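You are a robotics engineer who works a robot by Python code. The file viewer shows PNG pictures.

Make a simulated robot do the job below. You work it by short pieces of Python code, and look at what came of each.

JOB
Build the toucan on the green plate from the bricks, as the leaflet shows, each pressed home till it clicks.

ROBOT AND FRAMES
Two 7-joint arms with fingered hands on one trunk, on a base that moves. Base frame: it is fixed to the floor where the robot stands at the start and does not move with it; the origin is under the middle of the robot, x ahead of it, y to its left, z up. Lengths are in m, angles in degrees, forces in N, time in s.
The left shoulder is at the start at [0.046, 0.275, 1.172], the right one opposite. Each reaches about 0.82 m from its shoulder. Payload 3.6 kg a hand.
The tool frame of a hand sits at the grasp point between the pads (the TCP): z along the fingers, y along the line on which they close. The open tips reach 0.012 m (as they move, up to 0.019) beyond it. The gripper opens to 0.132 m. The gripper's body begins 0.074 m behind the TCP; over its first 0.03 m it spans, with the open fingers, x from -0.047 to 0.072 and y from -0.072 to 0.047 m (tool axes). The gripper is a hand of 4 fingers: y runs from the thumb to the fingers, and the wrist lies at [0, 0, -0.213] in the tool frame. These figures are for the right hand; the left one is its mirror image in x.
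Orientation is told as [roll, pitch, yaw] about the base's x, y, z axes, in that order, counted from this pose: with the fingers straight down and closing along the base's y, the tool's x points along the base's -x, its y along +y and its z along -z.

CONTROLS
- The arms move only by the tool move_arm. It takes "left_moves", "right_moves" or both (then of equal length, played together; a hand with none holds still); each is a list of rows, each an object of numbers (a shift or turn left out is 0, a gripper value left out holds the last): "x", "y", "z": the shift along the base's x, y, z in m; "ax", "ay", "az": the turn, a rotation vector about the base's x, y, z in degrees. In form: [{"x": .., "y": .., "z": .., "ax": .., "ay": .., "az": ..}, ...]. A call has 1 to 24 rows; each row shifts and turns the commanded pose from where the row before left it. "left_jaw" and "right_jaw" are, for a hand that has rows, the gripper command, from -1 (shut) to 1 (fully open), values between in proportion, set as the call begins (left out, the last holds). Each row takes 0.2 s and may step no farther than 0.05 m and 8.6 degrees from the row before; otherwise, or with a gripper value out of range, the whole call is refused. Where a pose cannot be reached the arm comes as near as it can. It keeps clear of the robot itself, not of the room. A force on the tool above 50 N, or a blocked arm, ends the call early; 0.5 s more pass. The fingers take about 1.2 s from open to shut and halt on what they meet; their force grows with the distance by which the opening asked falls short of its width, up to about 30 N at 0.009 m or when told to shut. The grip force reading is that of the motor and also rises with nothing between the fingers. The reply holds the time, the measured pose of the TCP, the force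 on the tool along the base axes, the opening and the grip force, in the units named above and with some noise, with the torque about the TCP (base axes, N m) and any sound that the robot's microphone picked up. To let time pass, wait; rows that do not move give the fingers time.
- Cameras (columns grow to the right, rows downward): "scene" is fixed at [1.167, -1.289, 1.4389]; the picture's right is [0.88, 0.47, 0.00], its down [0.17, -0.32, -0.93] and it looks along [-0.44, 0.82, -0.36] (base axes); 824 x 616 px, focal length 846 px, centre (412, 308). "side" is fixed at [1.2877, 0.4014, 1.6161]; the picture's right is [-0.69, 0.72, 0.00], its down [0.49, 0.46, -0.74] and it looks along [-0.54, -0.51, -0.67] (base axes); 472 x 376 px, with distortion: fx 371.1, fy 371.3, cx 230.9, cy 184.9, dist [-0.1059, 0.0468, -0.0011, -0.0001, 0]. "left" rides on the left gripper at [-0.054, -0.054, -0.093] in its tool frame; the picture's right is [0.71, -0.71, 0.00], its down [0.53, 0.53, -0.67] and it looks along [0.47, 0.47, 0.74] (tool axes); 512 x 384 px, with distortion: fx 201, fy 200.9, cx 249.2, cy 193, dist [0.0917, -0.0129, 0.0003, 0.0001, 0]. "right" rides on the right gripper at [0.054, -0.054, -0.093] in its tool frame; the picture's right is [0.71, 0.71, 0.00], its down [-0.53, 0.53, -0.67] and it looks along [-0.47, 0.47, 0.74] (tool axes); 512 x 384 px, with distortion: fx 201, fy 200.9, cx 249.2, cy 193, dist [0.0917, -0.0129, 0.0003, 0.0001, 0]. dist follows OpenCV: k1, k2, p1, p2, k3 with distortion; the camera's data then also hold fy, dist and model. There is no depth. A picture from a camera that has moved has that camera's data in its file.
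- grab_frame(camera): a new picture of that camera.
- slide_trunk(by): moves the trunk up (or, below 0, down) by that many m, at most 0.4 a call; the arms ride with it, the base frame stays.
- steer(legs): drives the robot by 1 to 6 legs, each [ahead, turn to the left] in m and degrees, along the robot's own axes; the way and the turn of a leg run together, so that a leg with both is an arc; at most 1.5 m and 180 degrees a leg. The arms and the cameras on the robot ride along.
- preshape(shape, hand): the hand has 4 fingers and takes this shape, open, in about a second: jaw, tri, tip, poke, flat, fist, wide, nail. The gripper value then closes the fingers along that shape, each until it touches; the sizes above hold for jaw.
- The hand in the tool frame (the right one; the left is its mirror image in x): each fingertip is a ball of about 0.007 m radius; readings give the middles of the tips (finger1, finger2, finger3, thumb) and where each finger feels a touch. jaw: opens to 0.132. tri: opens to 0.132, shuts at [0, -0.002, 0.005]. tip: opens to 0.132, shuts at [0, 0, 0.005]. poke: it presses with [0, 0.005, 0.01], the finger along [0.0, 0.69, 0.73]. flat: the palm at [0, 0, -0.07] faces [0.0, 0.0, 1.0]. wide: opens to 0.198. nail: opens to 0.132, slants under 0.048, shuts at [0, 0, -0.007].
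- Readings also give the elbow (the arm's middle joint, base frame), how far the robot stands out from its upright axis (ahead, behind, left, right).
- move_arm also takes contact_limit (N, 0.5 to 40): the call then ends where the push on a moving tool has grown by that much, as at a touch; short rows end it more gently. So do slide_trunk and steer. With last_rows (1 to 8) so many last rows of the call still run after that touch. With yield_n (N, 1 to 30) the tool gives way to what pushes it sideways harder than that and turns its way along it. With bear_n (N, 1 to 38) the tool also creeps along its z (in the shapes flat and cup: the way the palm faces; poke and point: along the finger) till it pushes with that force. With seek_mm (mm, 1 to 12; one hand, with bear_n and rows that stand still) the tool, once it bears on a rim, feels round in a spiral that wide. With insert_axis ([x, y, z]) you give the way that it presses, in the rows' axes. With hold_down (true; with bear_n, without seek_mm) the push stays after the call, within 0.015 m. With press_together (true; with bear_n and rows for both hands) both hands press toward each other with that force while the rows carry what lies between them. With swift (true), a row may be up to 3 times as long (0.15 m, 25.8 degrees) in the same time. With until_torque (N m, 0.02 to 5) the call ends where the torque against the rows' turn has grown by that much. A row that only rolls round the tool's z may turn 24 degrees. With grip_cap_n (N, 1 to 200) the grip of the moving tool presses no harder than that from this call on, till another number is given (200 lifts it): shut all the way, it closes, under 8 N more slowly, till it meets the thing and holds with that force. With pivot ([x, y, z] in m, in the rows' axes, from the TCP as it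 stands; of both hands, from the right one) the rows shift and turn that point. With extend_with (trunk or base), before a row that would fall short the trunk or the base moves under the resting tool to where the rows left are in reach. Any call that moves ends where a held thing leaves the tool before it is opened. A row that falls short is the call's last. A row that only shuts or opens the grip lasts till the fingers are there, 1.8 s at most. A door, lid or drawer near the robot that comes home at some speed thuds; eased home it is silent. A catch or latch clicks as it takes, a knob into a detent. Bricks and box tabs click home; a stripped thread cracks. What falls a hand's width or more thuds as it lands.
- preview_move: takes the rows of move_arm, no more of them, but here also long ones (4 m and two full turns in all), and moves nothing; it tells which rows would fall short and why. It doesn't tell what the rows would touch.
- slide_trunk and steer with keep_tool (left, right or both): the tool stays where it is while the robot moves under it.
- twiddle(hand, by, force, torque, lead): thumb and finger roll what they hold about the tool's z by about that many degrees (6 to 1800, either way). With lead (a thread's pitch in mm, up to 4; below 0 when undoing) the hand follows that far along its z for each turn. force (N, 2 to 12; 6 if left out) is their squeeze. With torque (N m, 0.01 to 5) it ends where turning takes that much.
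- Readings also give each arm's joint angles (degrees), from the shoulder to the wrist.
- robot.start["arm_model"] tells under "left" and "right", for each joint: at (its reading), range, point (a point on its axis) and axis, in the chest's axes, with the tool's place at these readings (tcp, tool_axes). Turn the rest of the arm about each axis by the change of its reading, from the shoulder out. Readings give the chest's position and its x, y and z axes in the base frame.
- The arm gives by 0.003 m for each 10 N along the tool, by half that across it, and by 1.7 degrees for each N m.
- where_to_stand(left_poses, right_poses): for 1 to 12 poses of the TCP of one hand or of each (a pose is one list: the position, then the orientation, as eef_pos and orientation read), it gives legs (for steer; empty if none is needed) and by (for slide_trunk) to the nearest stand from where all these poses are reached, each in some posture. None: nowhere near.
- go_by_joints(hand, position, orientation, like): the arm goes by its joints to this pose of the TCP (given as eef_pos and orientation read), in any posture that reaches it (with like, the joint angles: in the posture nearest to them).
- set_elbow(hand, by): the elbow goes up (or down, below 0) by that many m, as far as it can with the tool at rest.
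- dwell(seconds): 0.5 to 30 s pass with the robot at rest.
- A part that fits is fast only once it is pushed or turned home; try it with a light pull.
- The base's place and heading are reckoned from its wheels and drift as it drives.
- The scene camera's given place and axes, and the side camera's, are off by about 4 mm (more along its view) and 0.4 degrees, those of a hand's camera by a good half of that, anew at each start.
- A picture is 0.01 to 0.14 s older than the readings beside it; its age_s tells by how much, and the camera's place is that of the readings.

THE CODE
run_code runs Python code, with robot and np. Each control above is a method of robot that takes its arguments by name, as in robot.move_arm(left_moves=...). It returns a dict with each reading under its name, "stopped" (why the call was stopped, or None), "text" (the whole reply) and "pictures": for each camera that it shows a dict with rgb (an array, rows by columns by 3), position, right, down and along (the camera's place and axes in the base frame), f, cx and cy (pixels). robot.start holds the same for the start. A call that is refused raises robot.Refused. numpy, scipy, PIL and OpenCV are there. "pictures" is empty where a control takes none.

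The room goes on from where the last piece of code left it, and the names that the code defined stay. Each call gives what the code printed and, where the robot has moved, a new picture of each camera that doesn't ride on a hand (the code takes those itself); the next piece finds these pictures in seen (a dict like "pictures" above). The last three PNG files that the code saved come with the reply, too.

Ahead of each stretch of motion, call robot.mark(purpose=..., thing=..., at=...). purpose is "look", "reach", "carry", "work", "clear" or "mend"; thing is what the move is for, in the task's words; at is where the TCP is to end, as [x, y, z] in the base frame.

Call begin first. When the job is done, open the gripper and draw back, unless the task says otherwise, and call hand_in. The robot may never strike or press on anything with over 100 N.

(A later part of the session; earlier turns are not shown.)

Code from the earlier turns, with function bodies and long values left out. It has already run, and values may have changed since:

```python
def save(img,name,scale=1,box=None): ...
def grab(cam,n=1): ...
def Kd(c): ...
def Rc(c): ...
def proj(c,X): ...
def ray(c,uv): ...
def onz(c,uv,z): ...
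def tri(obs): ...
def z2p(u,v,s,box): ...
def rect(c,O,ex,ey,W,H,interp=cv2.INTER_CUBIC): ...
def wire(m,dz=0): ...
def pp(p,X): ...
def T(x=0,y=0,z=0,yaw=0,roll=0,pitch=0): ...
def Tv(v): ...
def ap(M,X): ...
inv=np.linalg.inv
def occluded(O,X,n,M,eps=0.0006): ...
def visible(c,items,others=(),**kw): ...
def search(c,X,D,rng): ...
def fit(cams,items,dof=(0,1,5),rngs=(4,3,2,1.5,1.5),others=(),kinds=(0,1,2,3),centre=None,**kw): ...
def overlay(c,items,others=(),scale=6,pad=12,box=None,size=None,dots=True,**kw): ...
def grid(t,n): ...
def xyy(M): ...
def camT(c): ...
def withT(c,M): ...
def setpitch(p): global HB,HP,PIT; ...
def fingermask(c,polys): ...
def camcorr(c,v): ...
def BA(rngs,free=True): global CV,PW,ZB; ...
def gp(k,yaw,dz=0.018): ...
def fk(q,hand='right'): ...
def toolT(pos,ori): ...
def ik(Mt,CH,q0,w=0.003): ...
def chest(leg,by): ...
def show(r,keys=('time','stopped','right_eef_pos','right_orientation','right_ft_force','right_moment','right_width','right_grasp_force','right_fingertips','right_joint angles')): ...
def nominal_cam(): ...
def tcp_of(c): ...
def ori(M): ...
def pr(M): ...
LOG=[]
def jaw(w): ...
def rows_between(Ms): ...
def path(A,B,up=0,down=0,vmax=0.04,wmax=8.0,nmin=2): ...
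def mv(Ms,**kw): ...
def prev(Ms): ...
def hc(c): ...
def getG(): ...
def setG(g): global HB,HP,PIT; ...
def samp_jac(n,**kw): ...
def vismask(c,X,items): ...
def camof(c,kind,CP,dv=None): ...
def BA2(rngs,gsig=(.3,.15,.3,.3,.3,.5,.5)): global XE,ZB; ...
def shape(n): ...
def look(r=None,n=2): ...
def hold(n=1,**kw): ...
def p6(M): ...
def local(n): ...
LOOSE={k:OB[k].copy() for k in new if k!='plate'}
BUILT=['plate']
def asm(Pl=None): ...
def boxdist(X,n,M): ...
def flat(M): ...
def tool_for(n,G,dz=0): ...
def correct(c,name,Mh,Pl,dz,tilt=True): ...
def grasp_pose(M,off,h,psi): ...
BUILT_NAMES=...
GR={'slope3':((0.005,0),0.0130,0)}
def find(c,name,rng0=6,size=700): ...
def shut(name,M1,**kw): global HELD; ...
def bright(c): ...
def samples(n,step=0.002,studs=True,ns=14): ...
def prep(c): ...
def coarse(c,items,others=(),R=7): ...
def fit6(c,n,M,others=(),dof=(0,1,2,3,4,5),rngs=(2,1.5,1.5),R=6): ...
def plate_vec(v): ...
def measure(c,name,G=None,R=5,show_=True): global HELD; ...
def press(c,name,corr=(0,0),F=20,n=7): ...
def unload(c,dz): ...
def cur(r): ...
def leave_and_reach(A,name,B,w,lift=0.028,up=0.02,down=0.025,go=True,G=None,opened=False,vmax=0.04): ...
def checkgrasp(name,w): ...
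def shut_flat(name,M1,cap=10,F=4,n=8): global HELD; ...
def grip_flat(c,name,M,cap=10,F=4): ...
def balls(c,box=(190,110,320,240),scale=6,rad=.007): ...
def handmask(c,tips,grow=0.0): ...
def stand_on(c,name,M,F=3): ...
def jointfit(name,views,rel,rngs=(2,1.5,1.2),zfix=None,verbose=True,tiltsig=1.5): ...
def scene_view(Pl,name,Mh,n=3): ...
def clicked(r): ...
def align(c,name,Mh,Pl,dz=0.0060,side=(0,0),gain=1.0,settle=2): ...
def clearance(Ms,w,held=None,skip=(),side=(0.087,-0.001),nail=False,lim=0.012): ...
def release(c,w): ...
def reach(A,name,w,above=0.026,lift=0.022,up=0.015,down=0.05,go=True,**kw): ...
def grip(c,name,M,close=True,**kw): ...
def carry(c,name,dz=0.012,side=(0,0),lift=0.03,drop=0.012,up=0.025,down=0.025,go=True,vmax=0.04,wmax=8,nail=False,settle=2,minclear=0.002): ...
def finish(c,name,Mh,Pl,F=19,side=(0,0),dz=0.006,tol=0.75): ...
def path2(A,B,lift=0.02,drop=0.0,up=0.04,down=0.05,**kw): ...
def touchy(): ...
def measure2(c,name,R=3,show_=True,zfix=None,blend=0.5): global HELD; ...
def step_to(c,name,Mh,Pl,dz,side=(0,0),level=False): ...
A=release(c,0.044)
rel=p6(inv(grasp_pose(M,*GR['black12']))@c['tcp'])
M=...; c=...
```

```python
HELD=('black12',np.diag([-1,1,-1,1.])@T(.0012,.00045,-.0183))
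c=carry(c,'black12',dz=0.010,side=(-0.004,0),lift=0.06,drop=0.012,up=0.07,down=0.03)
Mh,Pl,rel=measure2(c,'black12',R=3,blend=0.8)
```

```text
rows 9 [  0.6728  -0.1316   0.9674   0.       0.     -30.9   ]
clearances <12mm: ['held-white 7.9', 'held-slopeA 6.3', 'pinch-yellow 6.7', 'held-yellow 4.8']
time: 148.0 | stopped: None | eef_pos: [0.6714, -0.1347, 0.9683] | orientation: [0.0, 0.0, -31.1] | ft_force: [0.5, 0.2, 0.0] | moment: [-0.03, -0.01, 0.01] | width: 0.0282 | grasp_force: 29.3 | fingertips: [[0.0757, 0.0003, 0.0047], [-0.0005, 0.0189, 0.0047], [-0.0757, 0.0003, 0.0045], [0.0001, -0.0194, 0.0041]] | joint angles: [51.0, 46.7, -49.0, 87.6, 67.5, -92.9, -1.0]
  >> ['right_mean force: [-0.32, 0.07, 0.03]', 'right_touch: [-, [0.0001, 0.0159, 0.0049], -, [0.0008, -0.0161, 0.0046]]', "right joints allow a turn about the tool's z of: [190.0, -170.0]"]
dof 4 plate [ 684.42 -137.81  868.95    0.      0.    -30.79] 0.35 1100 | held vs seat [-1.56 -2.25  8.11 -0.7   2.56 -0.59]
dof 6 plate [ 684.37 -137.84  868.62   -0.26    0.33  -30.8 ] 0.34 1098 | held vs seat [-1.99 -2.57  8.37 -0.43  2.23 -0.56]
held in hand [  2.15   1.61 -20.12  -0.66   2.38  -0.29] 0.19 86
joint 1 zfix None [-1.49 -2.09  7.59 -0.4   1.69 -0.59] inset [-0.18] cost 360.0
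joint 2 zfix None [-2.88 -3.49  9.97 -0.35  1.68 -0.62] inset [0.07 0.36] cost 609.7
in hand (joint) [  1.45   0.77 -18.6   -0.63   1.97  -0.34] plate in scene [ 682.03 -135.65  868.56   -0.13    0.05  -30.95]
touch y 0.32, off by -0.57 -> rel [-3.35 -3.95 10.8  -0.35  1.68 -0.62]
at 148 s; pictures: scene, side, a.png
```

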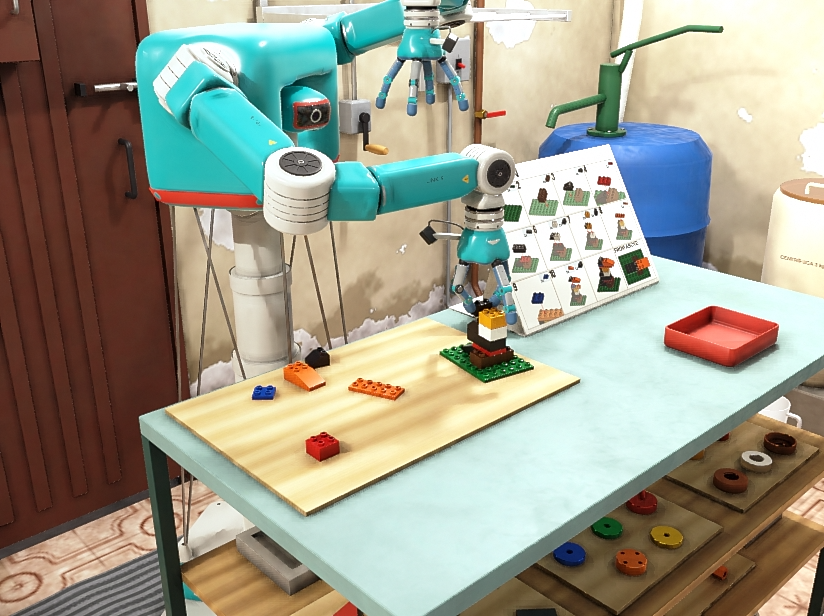

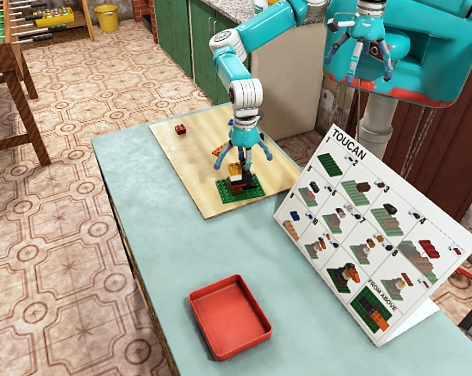

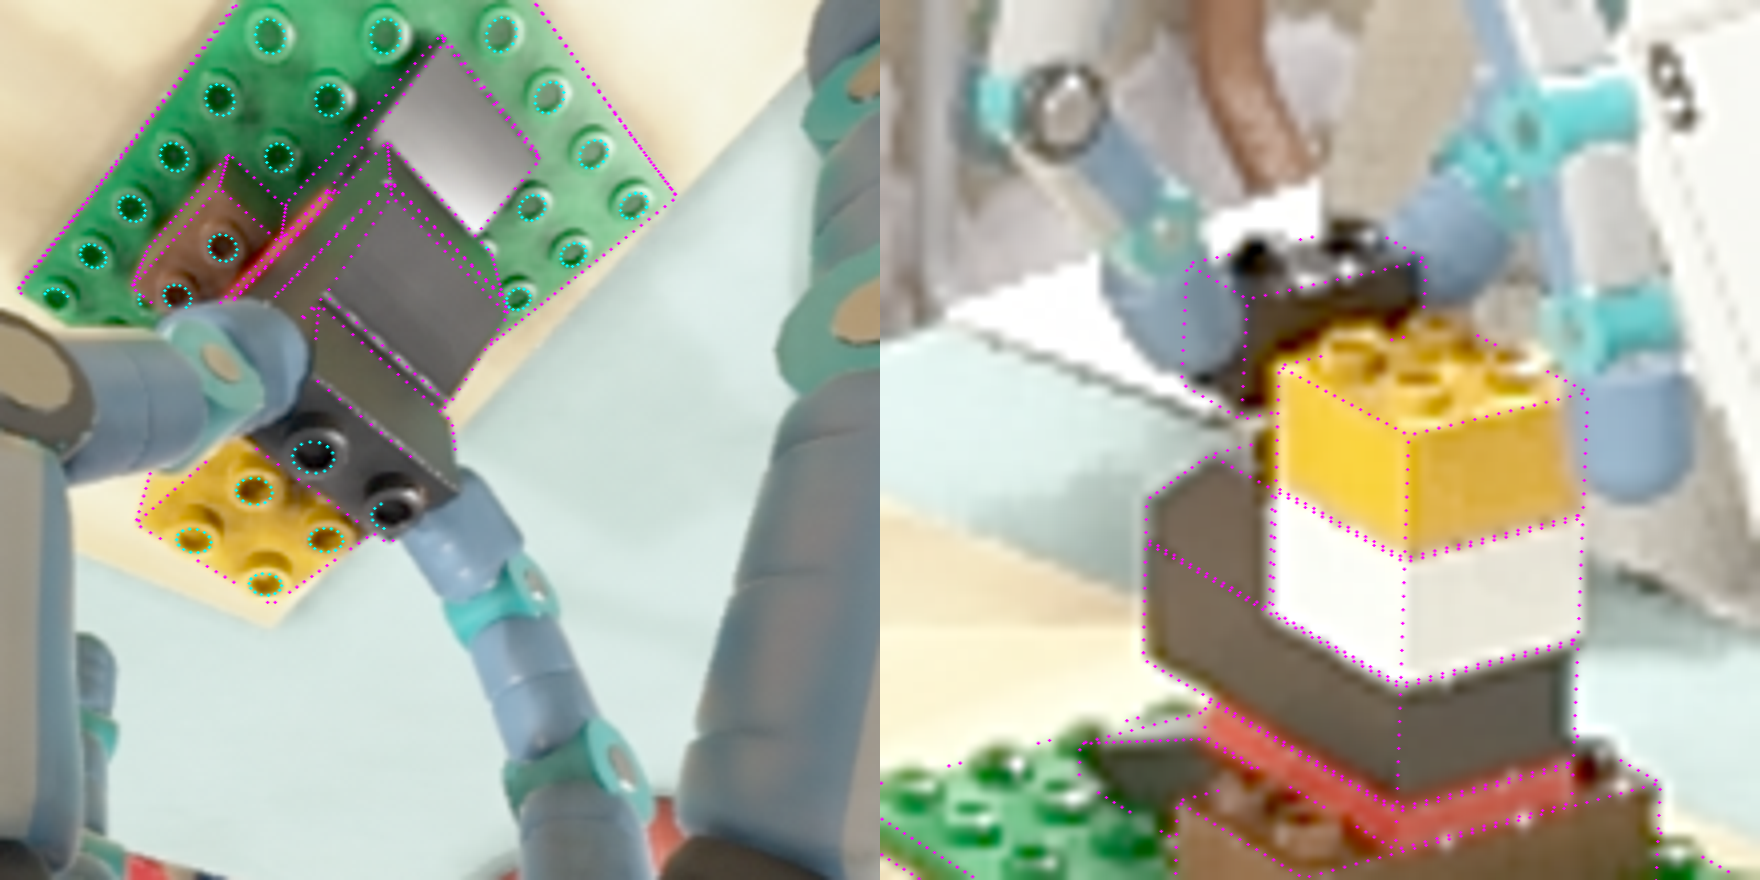

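```python
Mh=T(*plate_vec([.0002,.0002,-.0003]))@Mh
c,Mh,Pl,rel=align(c,'black12',Mh,Pl,gain=0.92,side=(-0.0002,0),dz=0.006)
```

```text
cmd in plate axes [ 2.64  3.39 -4.55]
time: 149.1 | stopped: None | eef_pos: [0.6775, -0.1328, 0.9633] | orientation: [-0.2, 0.0, -30.6] | ft_force: [-0.5, -0.2, 0.9] | moment: [0.01, 0.0, -0.02] | width: 0.0282 | grasp_force: 29.6 | fingertips: [[0.0757, 0.0003, 0.0047], [-0.0005, 0.0189, 0.0047], [-0.0757, 0.0003, 0.0045], [0.0001, -0.0194, 0.0041]] | joint angles: [51.4, 45.7, -49.4, 85.7, 67.1, -92.4, -2.3]
  >> ['right_mean force: [0.34, 0.26, -0.34]', 'right_touch: [-, [-0.0002, 0.0161, 0.005], -, [0.0005, -0.0159, 0.0041]]', "right joints allow a turn about the tool's z of: [190.0, -170.0]"]
dof 4 plate [ 685.39 -137.76  867.78    0.      0.    -30.83] 0.35 1081 | held vs seat [ 0.55  1.8   4.23 -1.16  1.95  0.14]
dof 6 plate [ 685.37 -137.82  867.58   -0.25    0.07  -30.86] 0.31 1078 | held vs seat [ 0.43  1.53  4.42 -0.91  1.87  0.19]
held in hand [  1.91   0.99 -19.48  -1.05   1.94  -0.01] 0.25 77
joint 1 zfix None [ 0.42  1.56  4.61 -0.61  1.35  0.45] inset [0.02] cost 377.9
joint 2 zfix None [-0.27  0.66  5.84 -0.71  1.61  0.39] inset [0.12 0.07] cost 619.7
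in hand (joint) [  1.19   0.15 -18.04  -0.86   1.7    0.22] plate in scene [ 681.85 -135.22  868.34   -0.12    0.06  -30.97]
touch y 0.35, off by 0.02 -> rel [-0.26  0.67  5.82 -0.71  1.61  0.39]
at 149 s; pictures: scene, side, a.png
```

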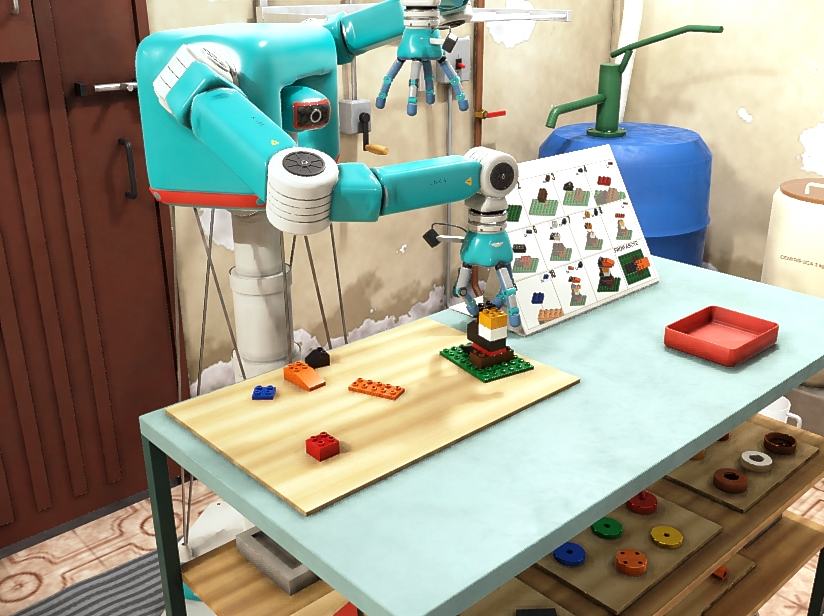

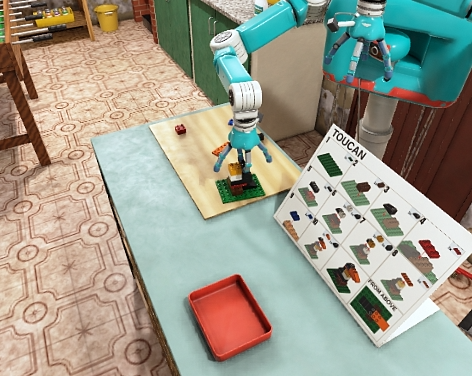

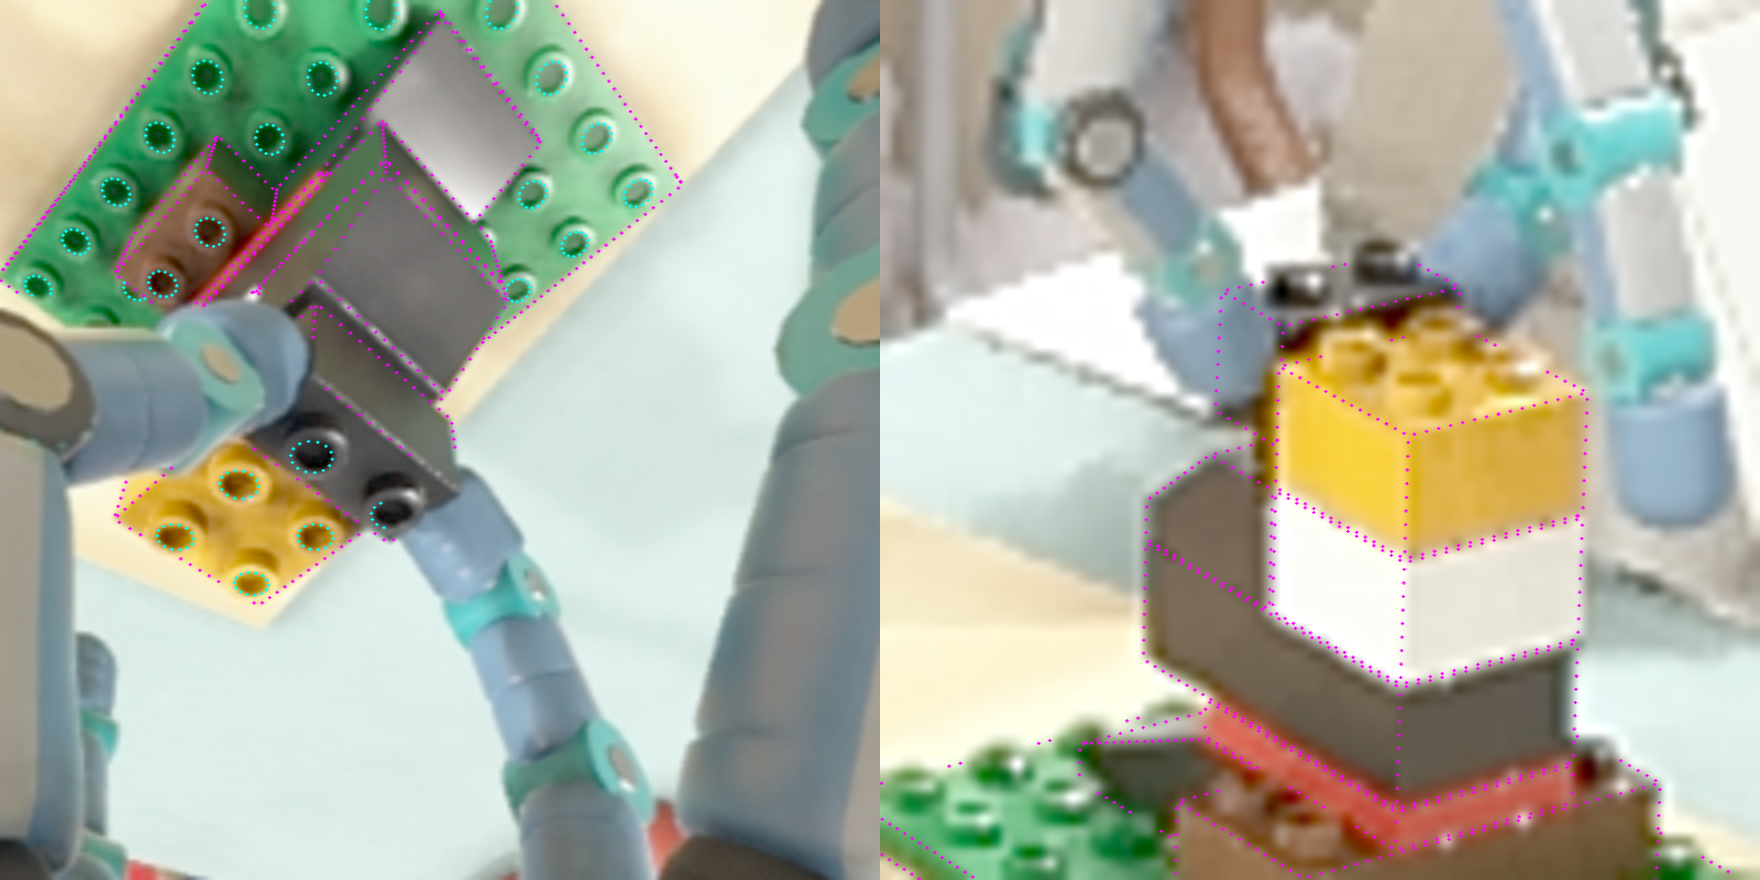

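```python
r,c=press(c,'black12',(0.0,-0.0008),F=16,n=7); Mh,Pl,rel=measure2(c,'black12',R=5,blend=0.8)
```

```text
time: 150.7 | stopped: None | eef_pos: [0.6765, -0.1334, 0.9556] | orientation: [0.2, -0.3, -30.6] | ft_force: [-3.0, -1.6, 16.3] | moment: [-0.03, 0.03, -0.02] | width: 0.0293 | grasp_force: 29.6 | fingertips: [[0.0757, 0.0003, 0.0047], [0.0001, 0.0177, 0.0042], [-0.0757, 0.0003, 0.0045], [0.0001, -0.0194, 0.0041]] | joint angles: [50.8, 45.3, -49.7, 84.8, 66.3, -91.2, -2.8]
  >> ['right_mean force: [-1.97, -1.08, 12.27]', 'right_touch: [-, [0.0001, 0.0157, 0.004], -, [0.0002, -0.0159, 0.0038]]', "right joints allow a turn about the tool's z of: [200.0, -170.0]", 'heard: click']
dof 4 plate [ 684.23 -136.44  869.26    0.      0.    -30.92] 0.36 1069 | held vs seat [ 0.31  0.35 -0.14 -0.38  1.5  -0.14]
dof 6 plate [ 684.21 -136.5   869.1    -0.2     0.06  -30.95] 0.34 1073 | held vs seat [ 0.22  0.16  0.02 -0.18  1.44 -0.1 ]
held in hand [  1.35   0.2  -16.44  -0.62   1.63  -0.38] 0.15 94
joint 1 zfix None [ 1.28  1.65 -1.85  0.87  0.36  1.86] inset [0.17] cost 344.0
joint 2 zfix None [ 0.09 -0.17  0.32 -0.64  1.24 -0.35] inset [0.   0.27] cost 596.2
in hand (joint) [  1.24  -0.11 -16.15  -1.08   1.44  -0.63] plate in scene [ 682.97 -136.61  869.16   -0.14   -0.02  -31.11]
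touch y 0.27, off by 0.15 -> rel [ 0.21 -0.04  0.1  -0.64  1.24 -0.35]
at 151 s; pictures: scene, side, a.png
```

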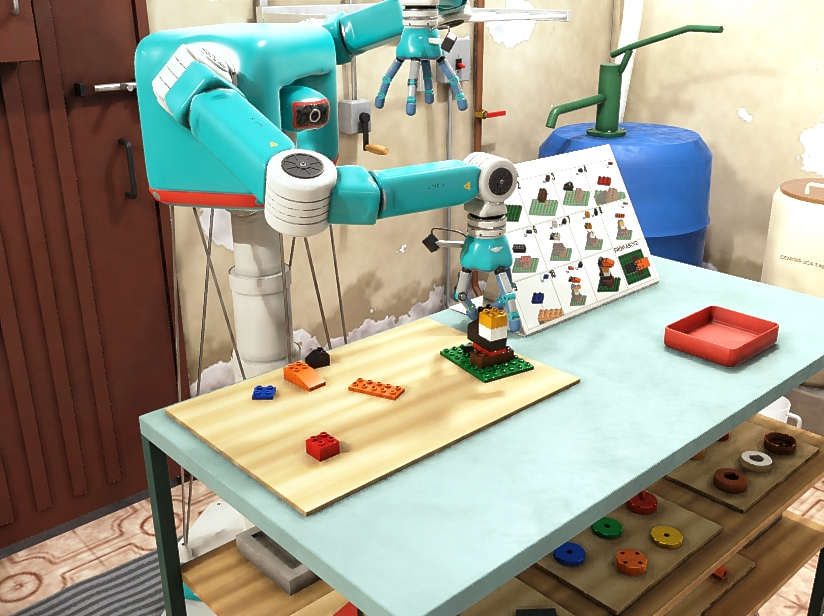

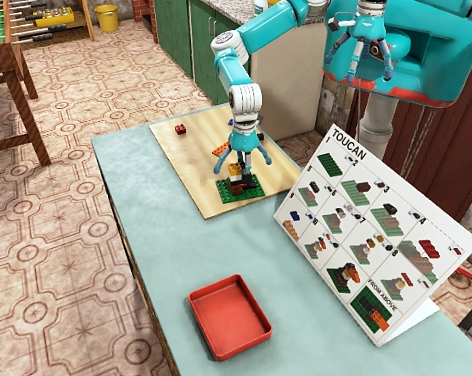

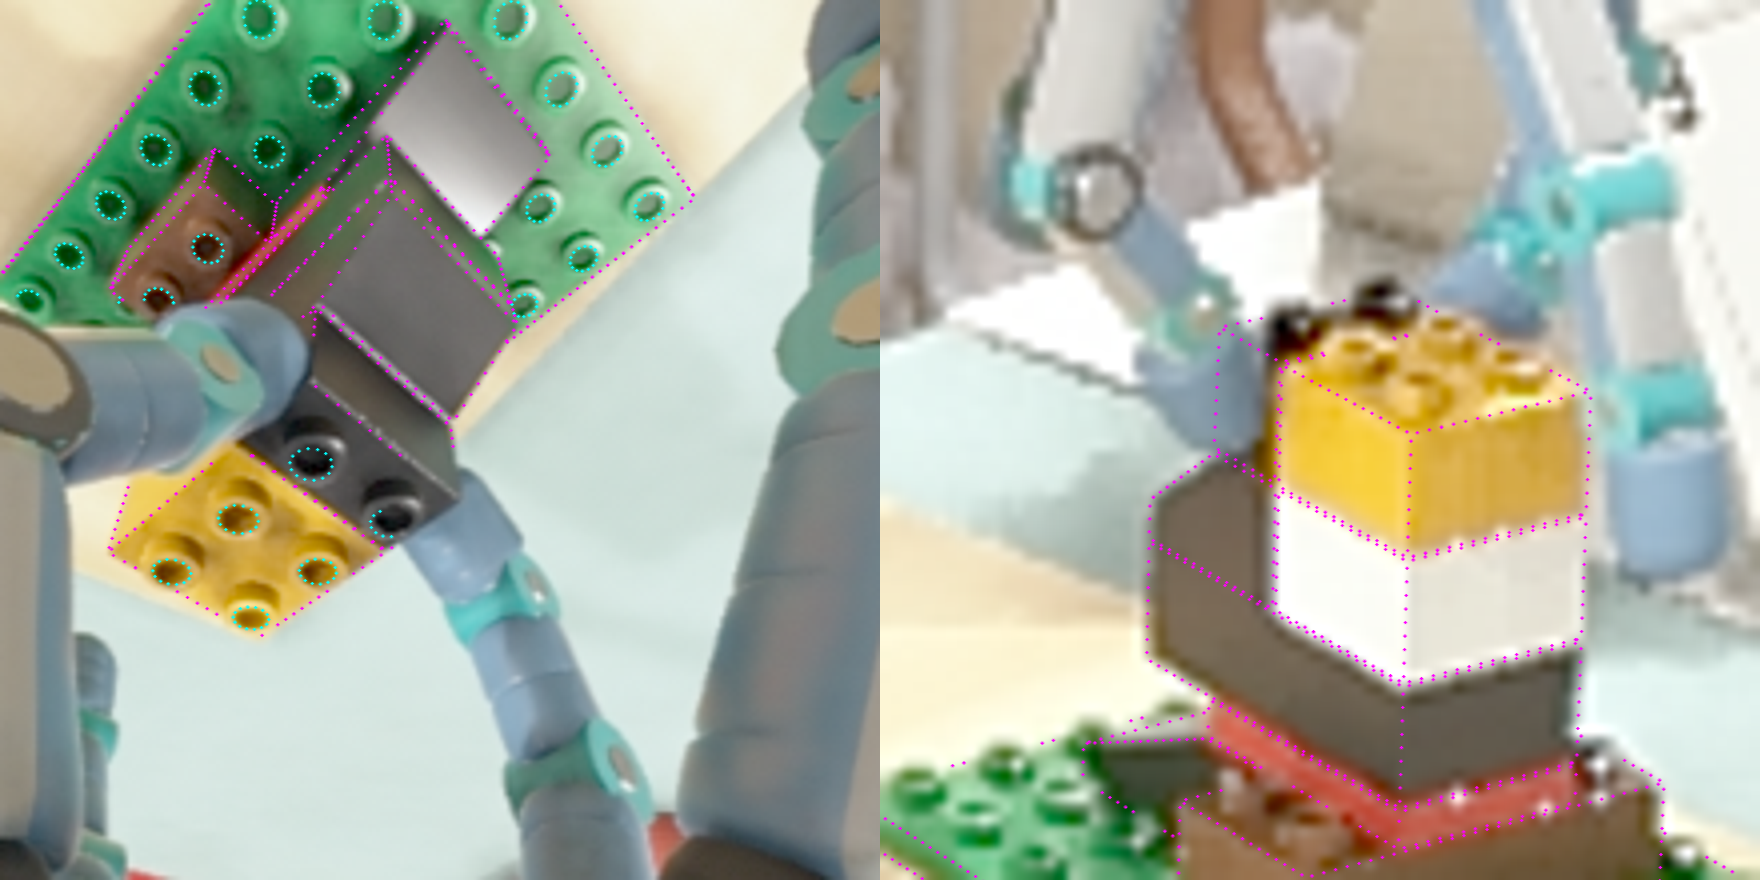

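```python
BUILT.append('black12'); PLATE=T(0.6846,-0.1374,0.8687,-30.9)
for off in(-0.010,-0.007):
    for ps in(-3,-5,-6):
        G=grasp_pose(LOOSE['orangep'],(off,0),-0.0058-0.0008,ps); print(off,ps)
        for sd in((0.0957,-0.011),(0.089,-0.004)): clearance([T(z=.03)@G,G],0.041,side=sd,nail=True)
```

```text
-0.01 -3
clearances <12mm: ['side-beak 2.5', 'pinch-orangep 3.9']
clearances <12mm: ['side-beak 4.3', 'pinch-orangep 3.9']
-0.01 -5
clearances <12mm: ['side-beak 5.8', 'pinch-orangep 3.8']
clearances <12mm: ['side-beak 7.4', 'pinch-orangep 3.8']
-0.01 -6
clearances <12mm: ['side-beak 7.5', 'pinch-orangep 3.7']
clearances <12mm: ['side-beak 9.0', 'pinch-orangep 3.7']
-0.007 -3
clearances <12mm: ['side-beak 3.4', 'pinch-orangep 3.9']
clearances <12mm: ['side-beak 5.3', 'pinch-orangep 3.9']
-0.007 -5
clearances <12mm: ['side-beak 6.8', 'pinch-orangep 3.8']
clearances <12mm: ['side-beak 8.4', 'pinch-orangep 3.8']
-0.007 -6
clearances <12mm: ['side-beak 8.4', 'pinch-orangep 3.7']
clearances <12mm: ['side-beak 9.9', 'pinch-orangep 3.7']
at 151 s; pictures: none, as the robot has not moved
```

```python
GR['orangep']=((-0.009,0),-0.0058+0.002,-5)
def reshape_and_reach(c,name,shp,w,above=0.036,lift=0.03,down=0.06,up=0.01,wrel=0.044):
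    A=release(c,wrel); r=mv([A,T(z=lift*.5)@A,T(z=lift)@A])
    r=robot.preshape(shape=shp,hand='right'); LOG.append(r); show(r)
    A=cur(r); G=grasp_pose(LOOSE[name],*GR[name]); B=T(z=above)@G; Ms=path(A,B,up=up,down=down)
    wst=min(clearance(Ms,w,side=(.097,-.009),nail=shp=='nail'),clearance(Ms[:5],0.11,side=(.08,.003)),clearance(Ms,0.055,side=(.088,-.002))); assert wst>0.002
    robot.mark(purpose='reach',thing=BUILT_NAMES[name],at=G[:3,3].tolist())
    r=mv(Ms+[B],right_jaw=jaw(w),grip_cap_n=200); c=look(n=2); print('reached - planned',(pr(c['tcp'])-pr(B))); return c
c=reshape_and_reach(c,'orangep','nail',0.042,above=0.04,down=0.09,up=0.02)
M=find(c,'orangep')
```

```text
time: 151.6 | stopped: None | eef_pos: [0.6761, -0.1334, 0.956] | orientation: [-0.1, 0.1, -30.7] | ft_force: [-0.2, 0.1, 0.5] | moment: [-0.02, 0.04, -0.02] | width: 0.0395 | grasp_force: 0.0 | fingertips: [[0.0787, -0.0001, 0.0028], [0.0, 0.0242, 0.0047], [-0.0782, 0.0, 0.003], [0.0005, -0.0262, 0.0038]] | joint angles: [50.8, 45.4, -49.6, 85.2, 66.6, -91.7, -2.5]
  >> ["right joints allow a turn about the tool's z of: [190.0, -170.0]"]
time: 152.5 | stopped: None | eef_pos: [0.6754, -0.1344, 0.9858] | orientation: [0.0, 0.0, -30.7] | ft_force: [-0.1, -0.2, 0.4] | moment: [0.02, 0.0, 0.0] | width: 0.0438 | grasp_force: 0.0 | fingertips: [[0.0931, -0.0001, -0.0068], [-0.0006, 0.029, 0.005], [-0.0956, 0.0006, -0.0088], [0.0, -0.0288, 0.0052]] | joint angles: [52.6, 47.0, -48.0, 87.6, 68.7, -94.9, -1.5]
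  >> ["right joints allow a turn about the tool's z of: [180.0, -170.0]"]
time: 153.4 | stopped: None | eef_pos: [0.6754, -0.1347, 0.986] | orientation: [0.0, 0.1, -30.7] | ft_force: [0.7, 0.6, -0.3] | moment: [0.0, 0.03, -0.01] | width: 0.1262 | grasp_force: 0.0 | fingertips: [[0.0899, -0.0003, -0.0041], [-0.0005, 0.0715, 0.0059], [-0.0957, 0.0007, -0.0098], [-0.0008, -0.0721, 0.0061]] | joint angles: [52.6, 47.1, -48.0, 87.6, 68.7, -94.9, -1.5]
clearances <12mm: []
clearances <12mm: []
clearances <12mm: []
time: 155.6 | stopped: None | eef_pos: [0.5705, -0.3079, 0.9129] | orientation: [-0.1, -0.1, -3.1] | ft_force: [0.9, 0.4, 0.3] | moment: [0.0, 0.02, 0.01] | width: 0.0457 | grasp_force: 0.1 | fingertips: [[0.0971, 0.0001, -0.0104], [-0.0002, 0.0257, -0.0079], [-0.0957, 0.0007, -0.0098], [-0.0008, -0.0286, -0.0071]] | joint angles: [23.2, 74.8, -43.8, 110.9, 69.8, -75.4, -33.7]
  >> ["right joints allow a turn about the tool's z of: [230.0, -140.0]"]
reached - planned [ 0.0004  0.0012  0.0022 -0.0998 -0.0605 -0.0071]
was [ 578.82 -309.32  869.6     0.      0.      2.  ] 
3dof [ 579.77 -309.6   869.96    0.      0.      1.87] 0.29 319 
4dof [ 579.91 -309.45  869.53    0.      0.      1.92] 0.26 319
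at 156 s; pictures: scene, side, a.png
```

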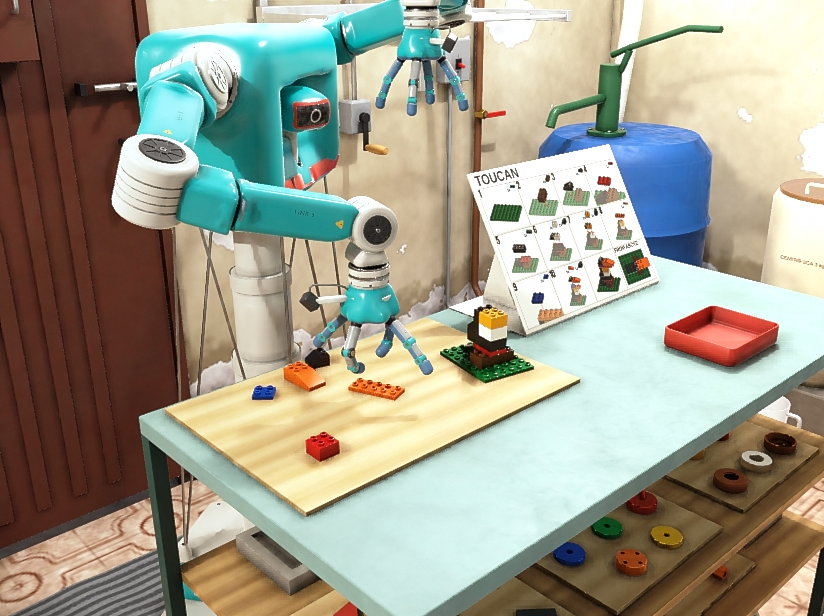

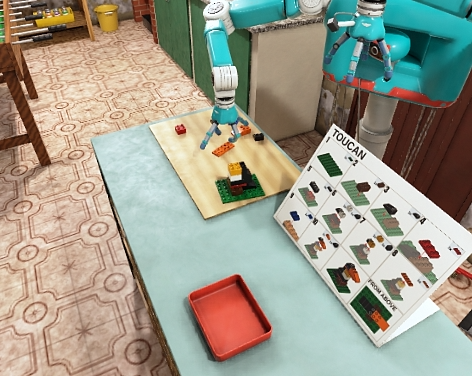

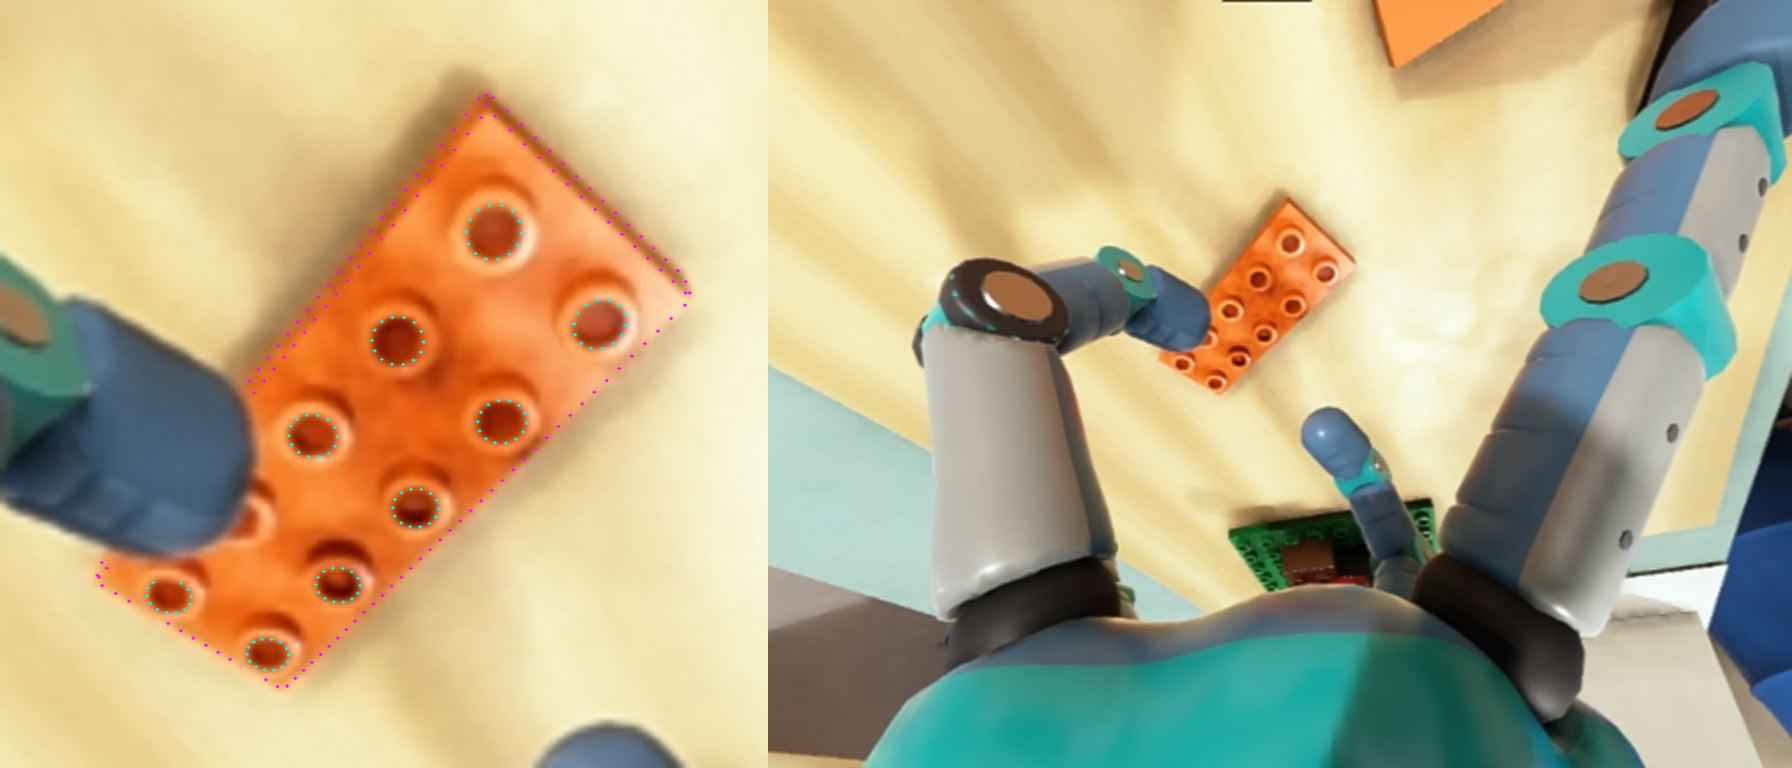

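```python
GR['orangep']=((-0.009,0.0008),-0.0058+0.001,-5)
c,M,rel,e=stand_on(c,'orangep',M)
print([l for l in LOG[-1]['text'].split('\n') if 'touch' in l])
if np.abs(rel[:2]).max()<2.5 and 1.0<rel[2]<4 and e<.5:
    c,M=shut_flat('orangep',M,cap=7,F=3,n=8)
```

```text
time: 157.0 | stopped: None | eef_pos: [0.5694, -0.3097, 0.869] | orientation: [-0.1, -0.1, -3.1] | ft_force: [-0.4, -0.1, 0.4] | moment: [-0.02, 0.01, 0.03] | width: 0.0409 | grasp_force: 0.1 | fingertips: [[0.0945, -0.0002, -0.0077], [0.0009, 0.028, -0.0065], [-0.0957, 0.0007, -0.0098], [-0.0003, -0.0277, -0.0055]] | joint angles: [21.5, 70.5, -46.5, 105.8, 65.4, -71.9, -35.3]
  >> ["right joints allow a turn about the tool's z of: [290.0, -140.0]"]
time: 157.8 | stopped: None | eef_pos: [0.5707, -0.3099, 0.8677] | orientation: [-0.2, -0.2, -3.1] | ft_force: [0.5, -0.9, 2.2] | moment: [-0.02, 0.03, 0.02] | width: 0.0412 | grasp_force: 0.0 | fingertips: [[0.0945, -0.0002, -0.0077], [0.0006, 0.027, -0.0063], [-0.0957, 0.0007, -0.0098], [0.0009, -0.0275, -0.007]] | joint angles: [21.4, 70.2, -46.6, 105.5, 65.1, -71.7, -35.3]
  >> ['right_mean force: [-0.02, 0.1, 0.53]', 'right_touch: [-, [0.0002, 0.024, 0.0004], -, [0.0001, -0.0259, 0.0]]', "right joints allow a turn about the tool's z of: [290.0, -140.0]"]
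tool vs wanted (tool axes) [ 0.96 -1.46  2.09  0.1   0.01 -0.19] 0.19 374
['right_touch: [-, [0.0002, 0.024, 0.0004], -, [0.0001, -0.0259, 0.0]]']
time: 159.8 | stopped: None | eef_pos: [0.5699, -0.3094, 0.8683] | orientation: [-0.2, 0.0, -3.1] | ft_force: [-0.2, -0.3, 4.6] | moment: [0.0, 0.05, 0.02] | width: 0.0278 | grasp_force: 7.5 | fingertips: [[0.0902, 0.0002, -0.0044], [-0.0008, 0.0204, -0.0072], [-0.0906, 0.0001, -0.0049], [0.0002, -0.021, -0.0081]] | joint angles: [21.5, 70.2, -46.6, 105.5, 65.4, -71.9, -35.3]
  >> ['right_mean force: [-0.29, -0.28, 3.68]', 'right_touch: [[0.0906, -0.0003, 0.001], [-0.0014, 0.0151, -0.0041], [-0.0906, 0.0002, 0.0013], [0.001, -0.0161, -0.0037]]', "right joints allow a turn about the tool's z of: [290.0, -140.0]"]
in hand [10.15 -0.15 -0.03  2.04 -0.43  3.46] 0.54 290
at 160 s; pictures: scene, side, b.png, a.png
```

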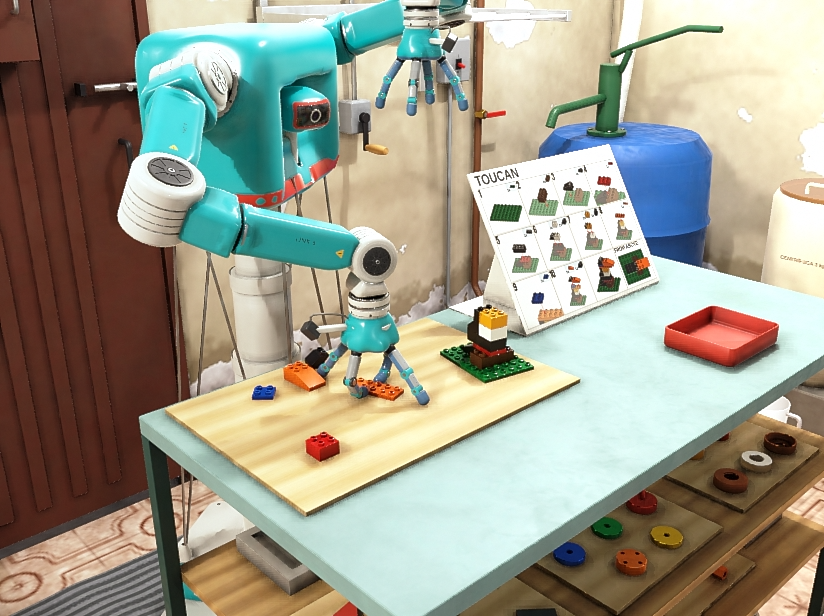

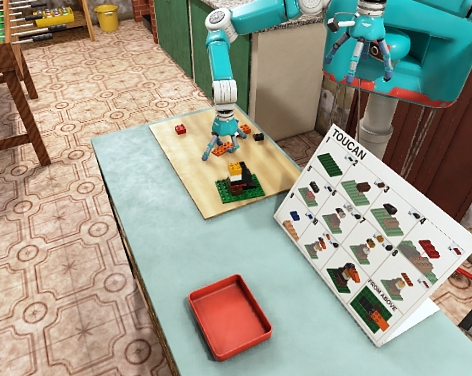

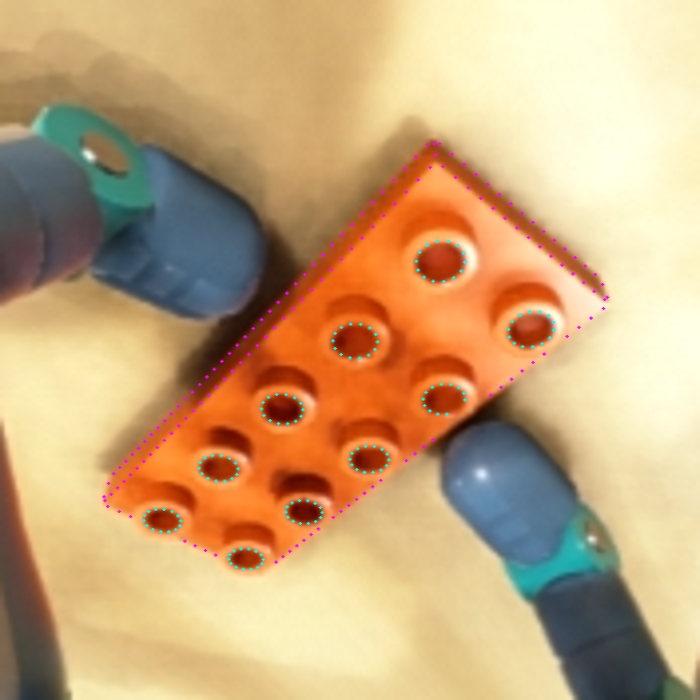

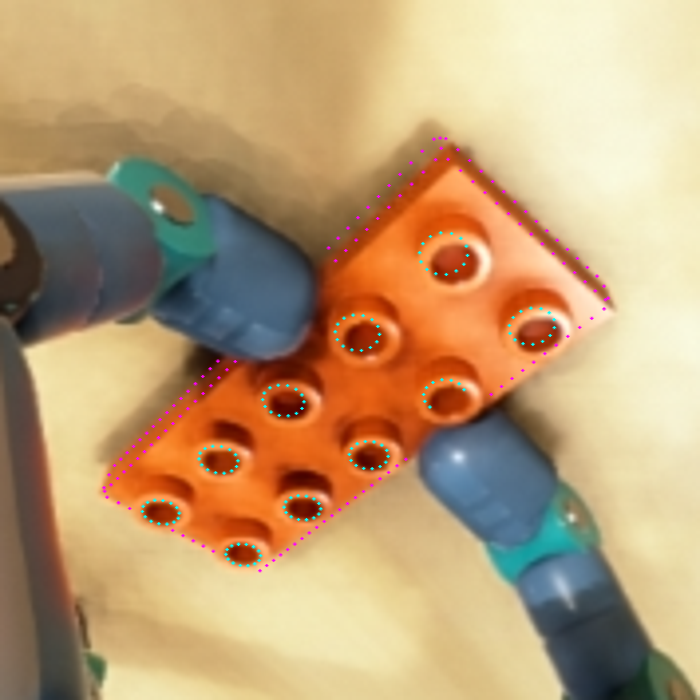

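```python
name='orangep'
print(pr(c['tcp']), pr(cur(LOG[-1])))
seat=tool_for(name,HELD[1]); print('seat',pr(seat))
robot.mark(purpose='carry',thing=BUILT_NAMES[name],at=seat[:3,3].tolist())
A=c['tcp']
r=mv([A]+[T(z=h)@A for h in (0.006,0.014,0.022,0.030)])
c=look(n=3)
res=[]
for yw in (-3,-1.5,0,1.5):
    for dz in (0,-0.002):
        M0=c['tcp']@HELD[1]@T(z=dz,yaw=yw)
        M,e,m=fit6(c,name,M0,R=4); res.append((e,m,M)); print(yw,dz,p6(np.diag([-1,1,-1,1])@inv(c['tcp'])@M),round(e,3),m)
res.sort(key=lambda t:t[0]); Mb=res[0][2]
save(overlay(hc(c),[(name,Mb)],size=800,pad=25),'a.png')
```

```text
[ 0.569  -0.3101  0.8687 -0.1075  0.0497 -3.0639] [ 0.5699 -0.3094  0.8683 -0.2     0.     -3.1   ]
seat [  0.6969  -0.1439   0.9584  -2.0597   0.3059 -34.3736]
time: 161.1 | stopped: None | eef_pos: [0.5693, -0.3113, 0.8985] | orientation: [-0.2, -0.1, -3.1] | ft_force: [0.1, 0.2, 0.2] | moment: [0.04, 0.04, 0.01] | width: 0.0265 | grasp_force: 7.0 | fingertips: [[0.0762, -0.0003, 0.0032], [0.0001, 0.0188, -0.0071], [-0.0787, -0.0001, 0.0016], [0.0002, -0.0207, -0.0068]] | joint angles: [22.2, 73.8, -44.6, 109.4, 68.3, -73.9, -34.4]
  >> ['right_touch: [-, [-0.0001, 0.0151, -0.0011], -, [0.0002, -0.017, -0.0009]]', "right joints allow a turn about the tool's z of: [240.0, -140.0]"]
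-3 0 [ 9.92 -0.22 -2.44  0.47  1.39  0.28] 0.193 321
-3 -0.002 [ 9.92 -0.22 -2.44  0.47  1.39  0.28] 0.193 321
-1.5 0 [ 8.14 -1.84 -0.98  1.26  1.02  2.1 ] 0.638 257
-1.5 -0.002 [ 9.99 -0.85 -2.47  2.72  1.13  2.  ] 0.593 283
0 0 [ 9.99 -0.84 -2.48  2.72  1.12  1.99] 0.589 284
0 -0.002 [ 9.99 -0.85 -2.47  2.72  1.13  2.  ] 0.59 283
1.5 0 [10.09 -0.78 -2.64  2.84  0.94  1.95] 0.597 288
1.5 -0.002 [10.09 -0.79 -2.64  2.92  0.93  1.97] 0.586 286
at 161 s; pictures: scene, side, a.png
```

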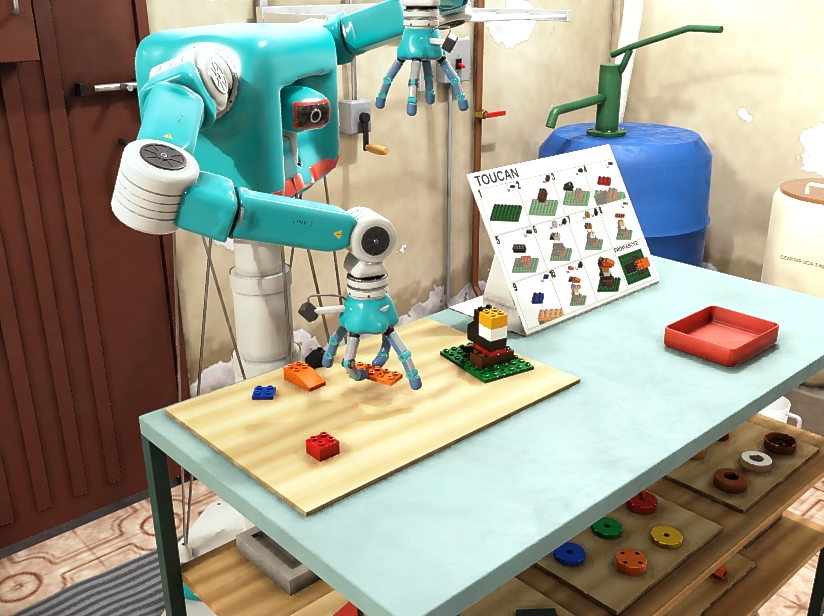

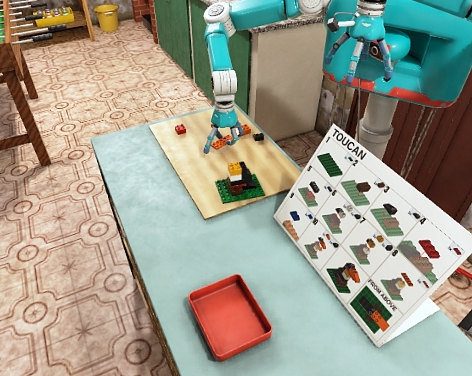

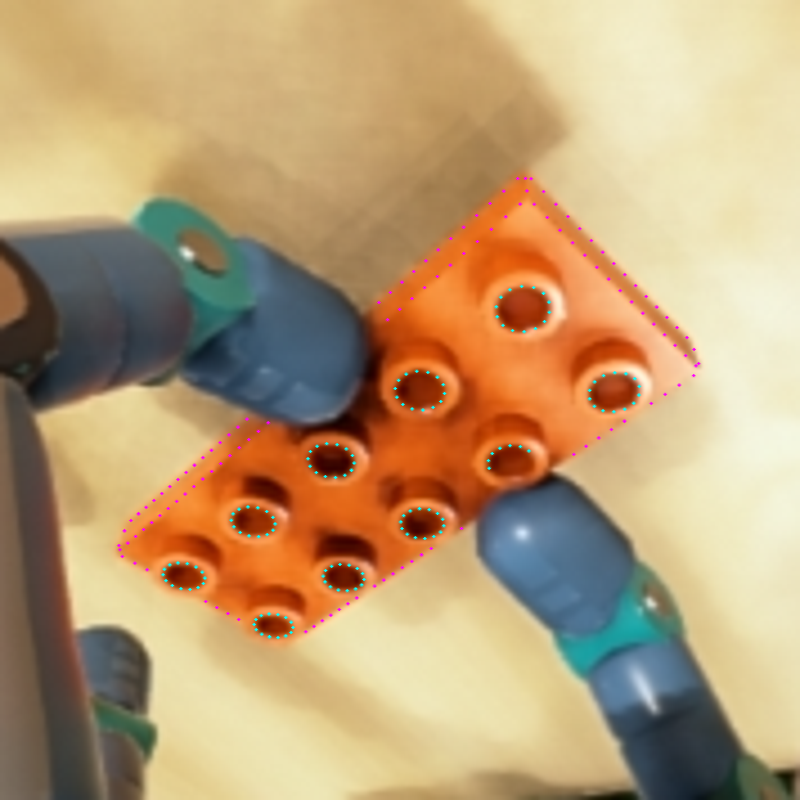

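```python
HELD=(name,inv(c['tcp'])@Mb)
carry(c,name,dz=0.012,lift=0,drop=0,up=0.08,down=0.05,vmax=0.03,nail=True,go=False)
print(pr(PLATE@local(name)))
```

```text
rows 10 [  0.6968  -0.1444   0.9727   0.       0.     -31.1725]
clearances <12mm: ['pinch-yellow 9.9', 'held-yellow 8.0', 'held-black12 8.8']
every row is in reach
right fingertips at the last pose, as now bent (base frame): [[0.632, -0.103, 0.966], [0.707, -0.126, 0.978], [0.764, -0.182, 0.969], [0.687, -0.16, 0.978]]
[   0.7052   -0.1497    0.9583 -180.        0.      149.1   ]
at 161 s; pictures: scene, side
```

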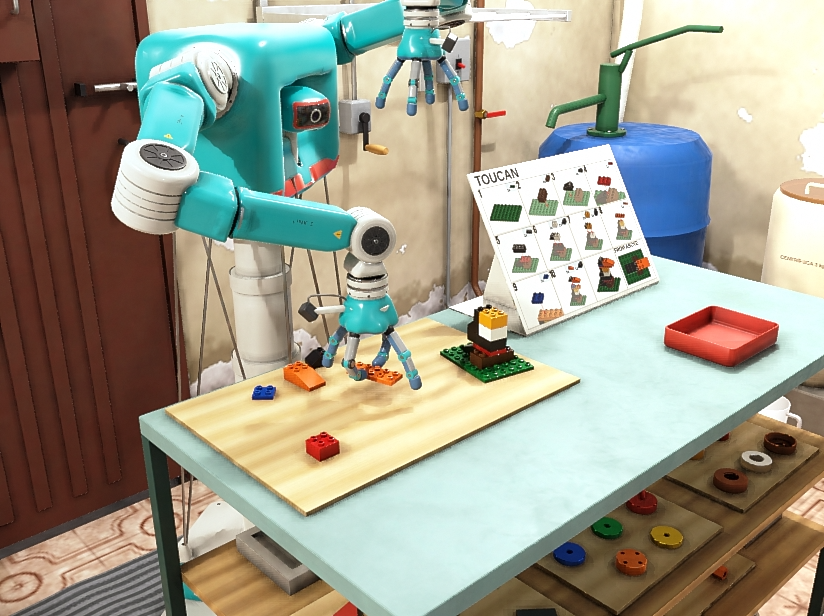

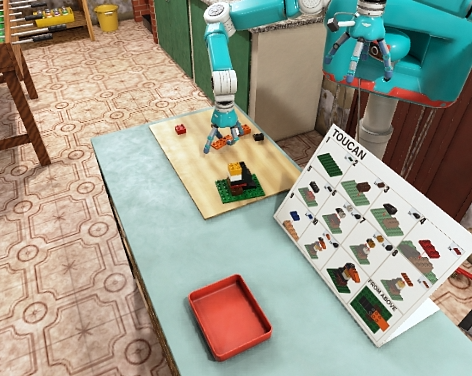

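```python
c=carry(c,name,dz=0.012,lift=0,drop=0,up=0.08,down=0.05,vmax=0.03,nail=True)
Mh,Pl,rel=measure2(c,name,R=3)
```

```text
rows 10 [  0.6968  -0.1444   0.9727   0.       0.     -31.1725]
clearances <12mm: ['pinch-yellow 9.9', 'held-yellow 8.0', 'held-black12 8.8']
time: 163.6 | stopped: None | eef_pos: [0.6984, -0.1437, 0.9725] | orientation: [-0.1, -0.3, -30.8] | ft_force: [0.6, -0.4, 0.0] | moment: [0.03, 0.04, -0.02] | width: 0.0262 | grasp_force: 7.7 | fingertips: [[0.0762, -0.0003, 0.0032], [0.0001, 0.0188, -0.0071], [-0.0769, 0.0004, 0.0047], [0.0002, -0.0207, -0.0068]] | joint angles: [52.6, 45.4, -47.6, 81.0, 67.0, -93.2, -6.6]
  >> ['right_mean force: [0.25, 0.43, -0.22]', 'right_touch: [-, [-0.0001, 0.0154, -0.0006], -, [0.0, -0.0174, -0.0014]]', "right joints allow a turn about the tool's z of: [200.0, -170.0]"]
dof 4 plate [ 684.53 -137.05  867.74    0.      0.    -30.83] 0.46 1163 | held vs seat [-0.32  1.61 12.05  0.18  1.56  0.57]
dof 6 plate [ 684.45 -137.08  867.61   -0.25    0.2   -30.83] 0.41 1154 | held vs seat [-0.63  1.23 12.28  0.43  1.36  0.57]
held in hand [ 9.66 -0.53 -2.2   0.25  1.71  0.48] 0.23 329
joint 1 zfix None [-0.84  1.17 12.32  0.62  1.1   0.51] inset [0.01] cost 480.9
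joint 2 zfix None [-0.59  1.37 11.91  0.6   1.11  0.47] inset [-0.03 -0.26] cost 758.8
in hand (joint) [ 9.83 -0.38 -2.45  0.41  1.54  0.4 ] plate in scene [ 682.14 -134.8   868.06   -0.08    0.08  -30.9 ]
at 164 s; pictures: scene, side, a.png
```

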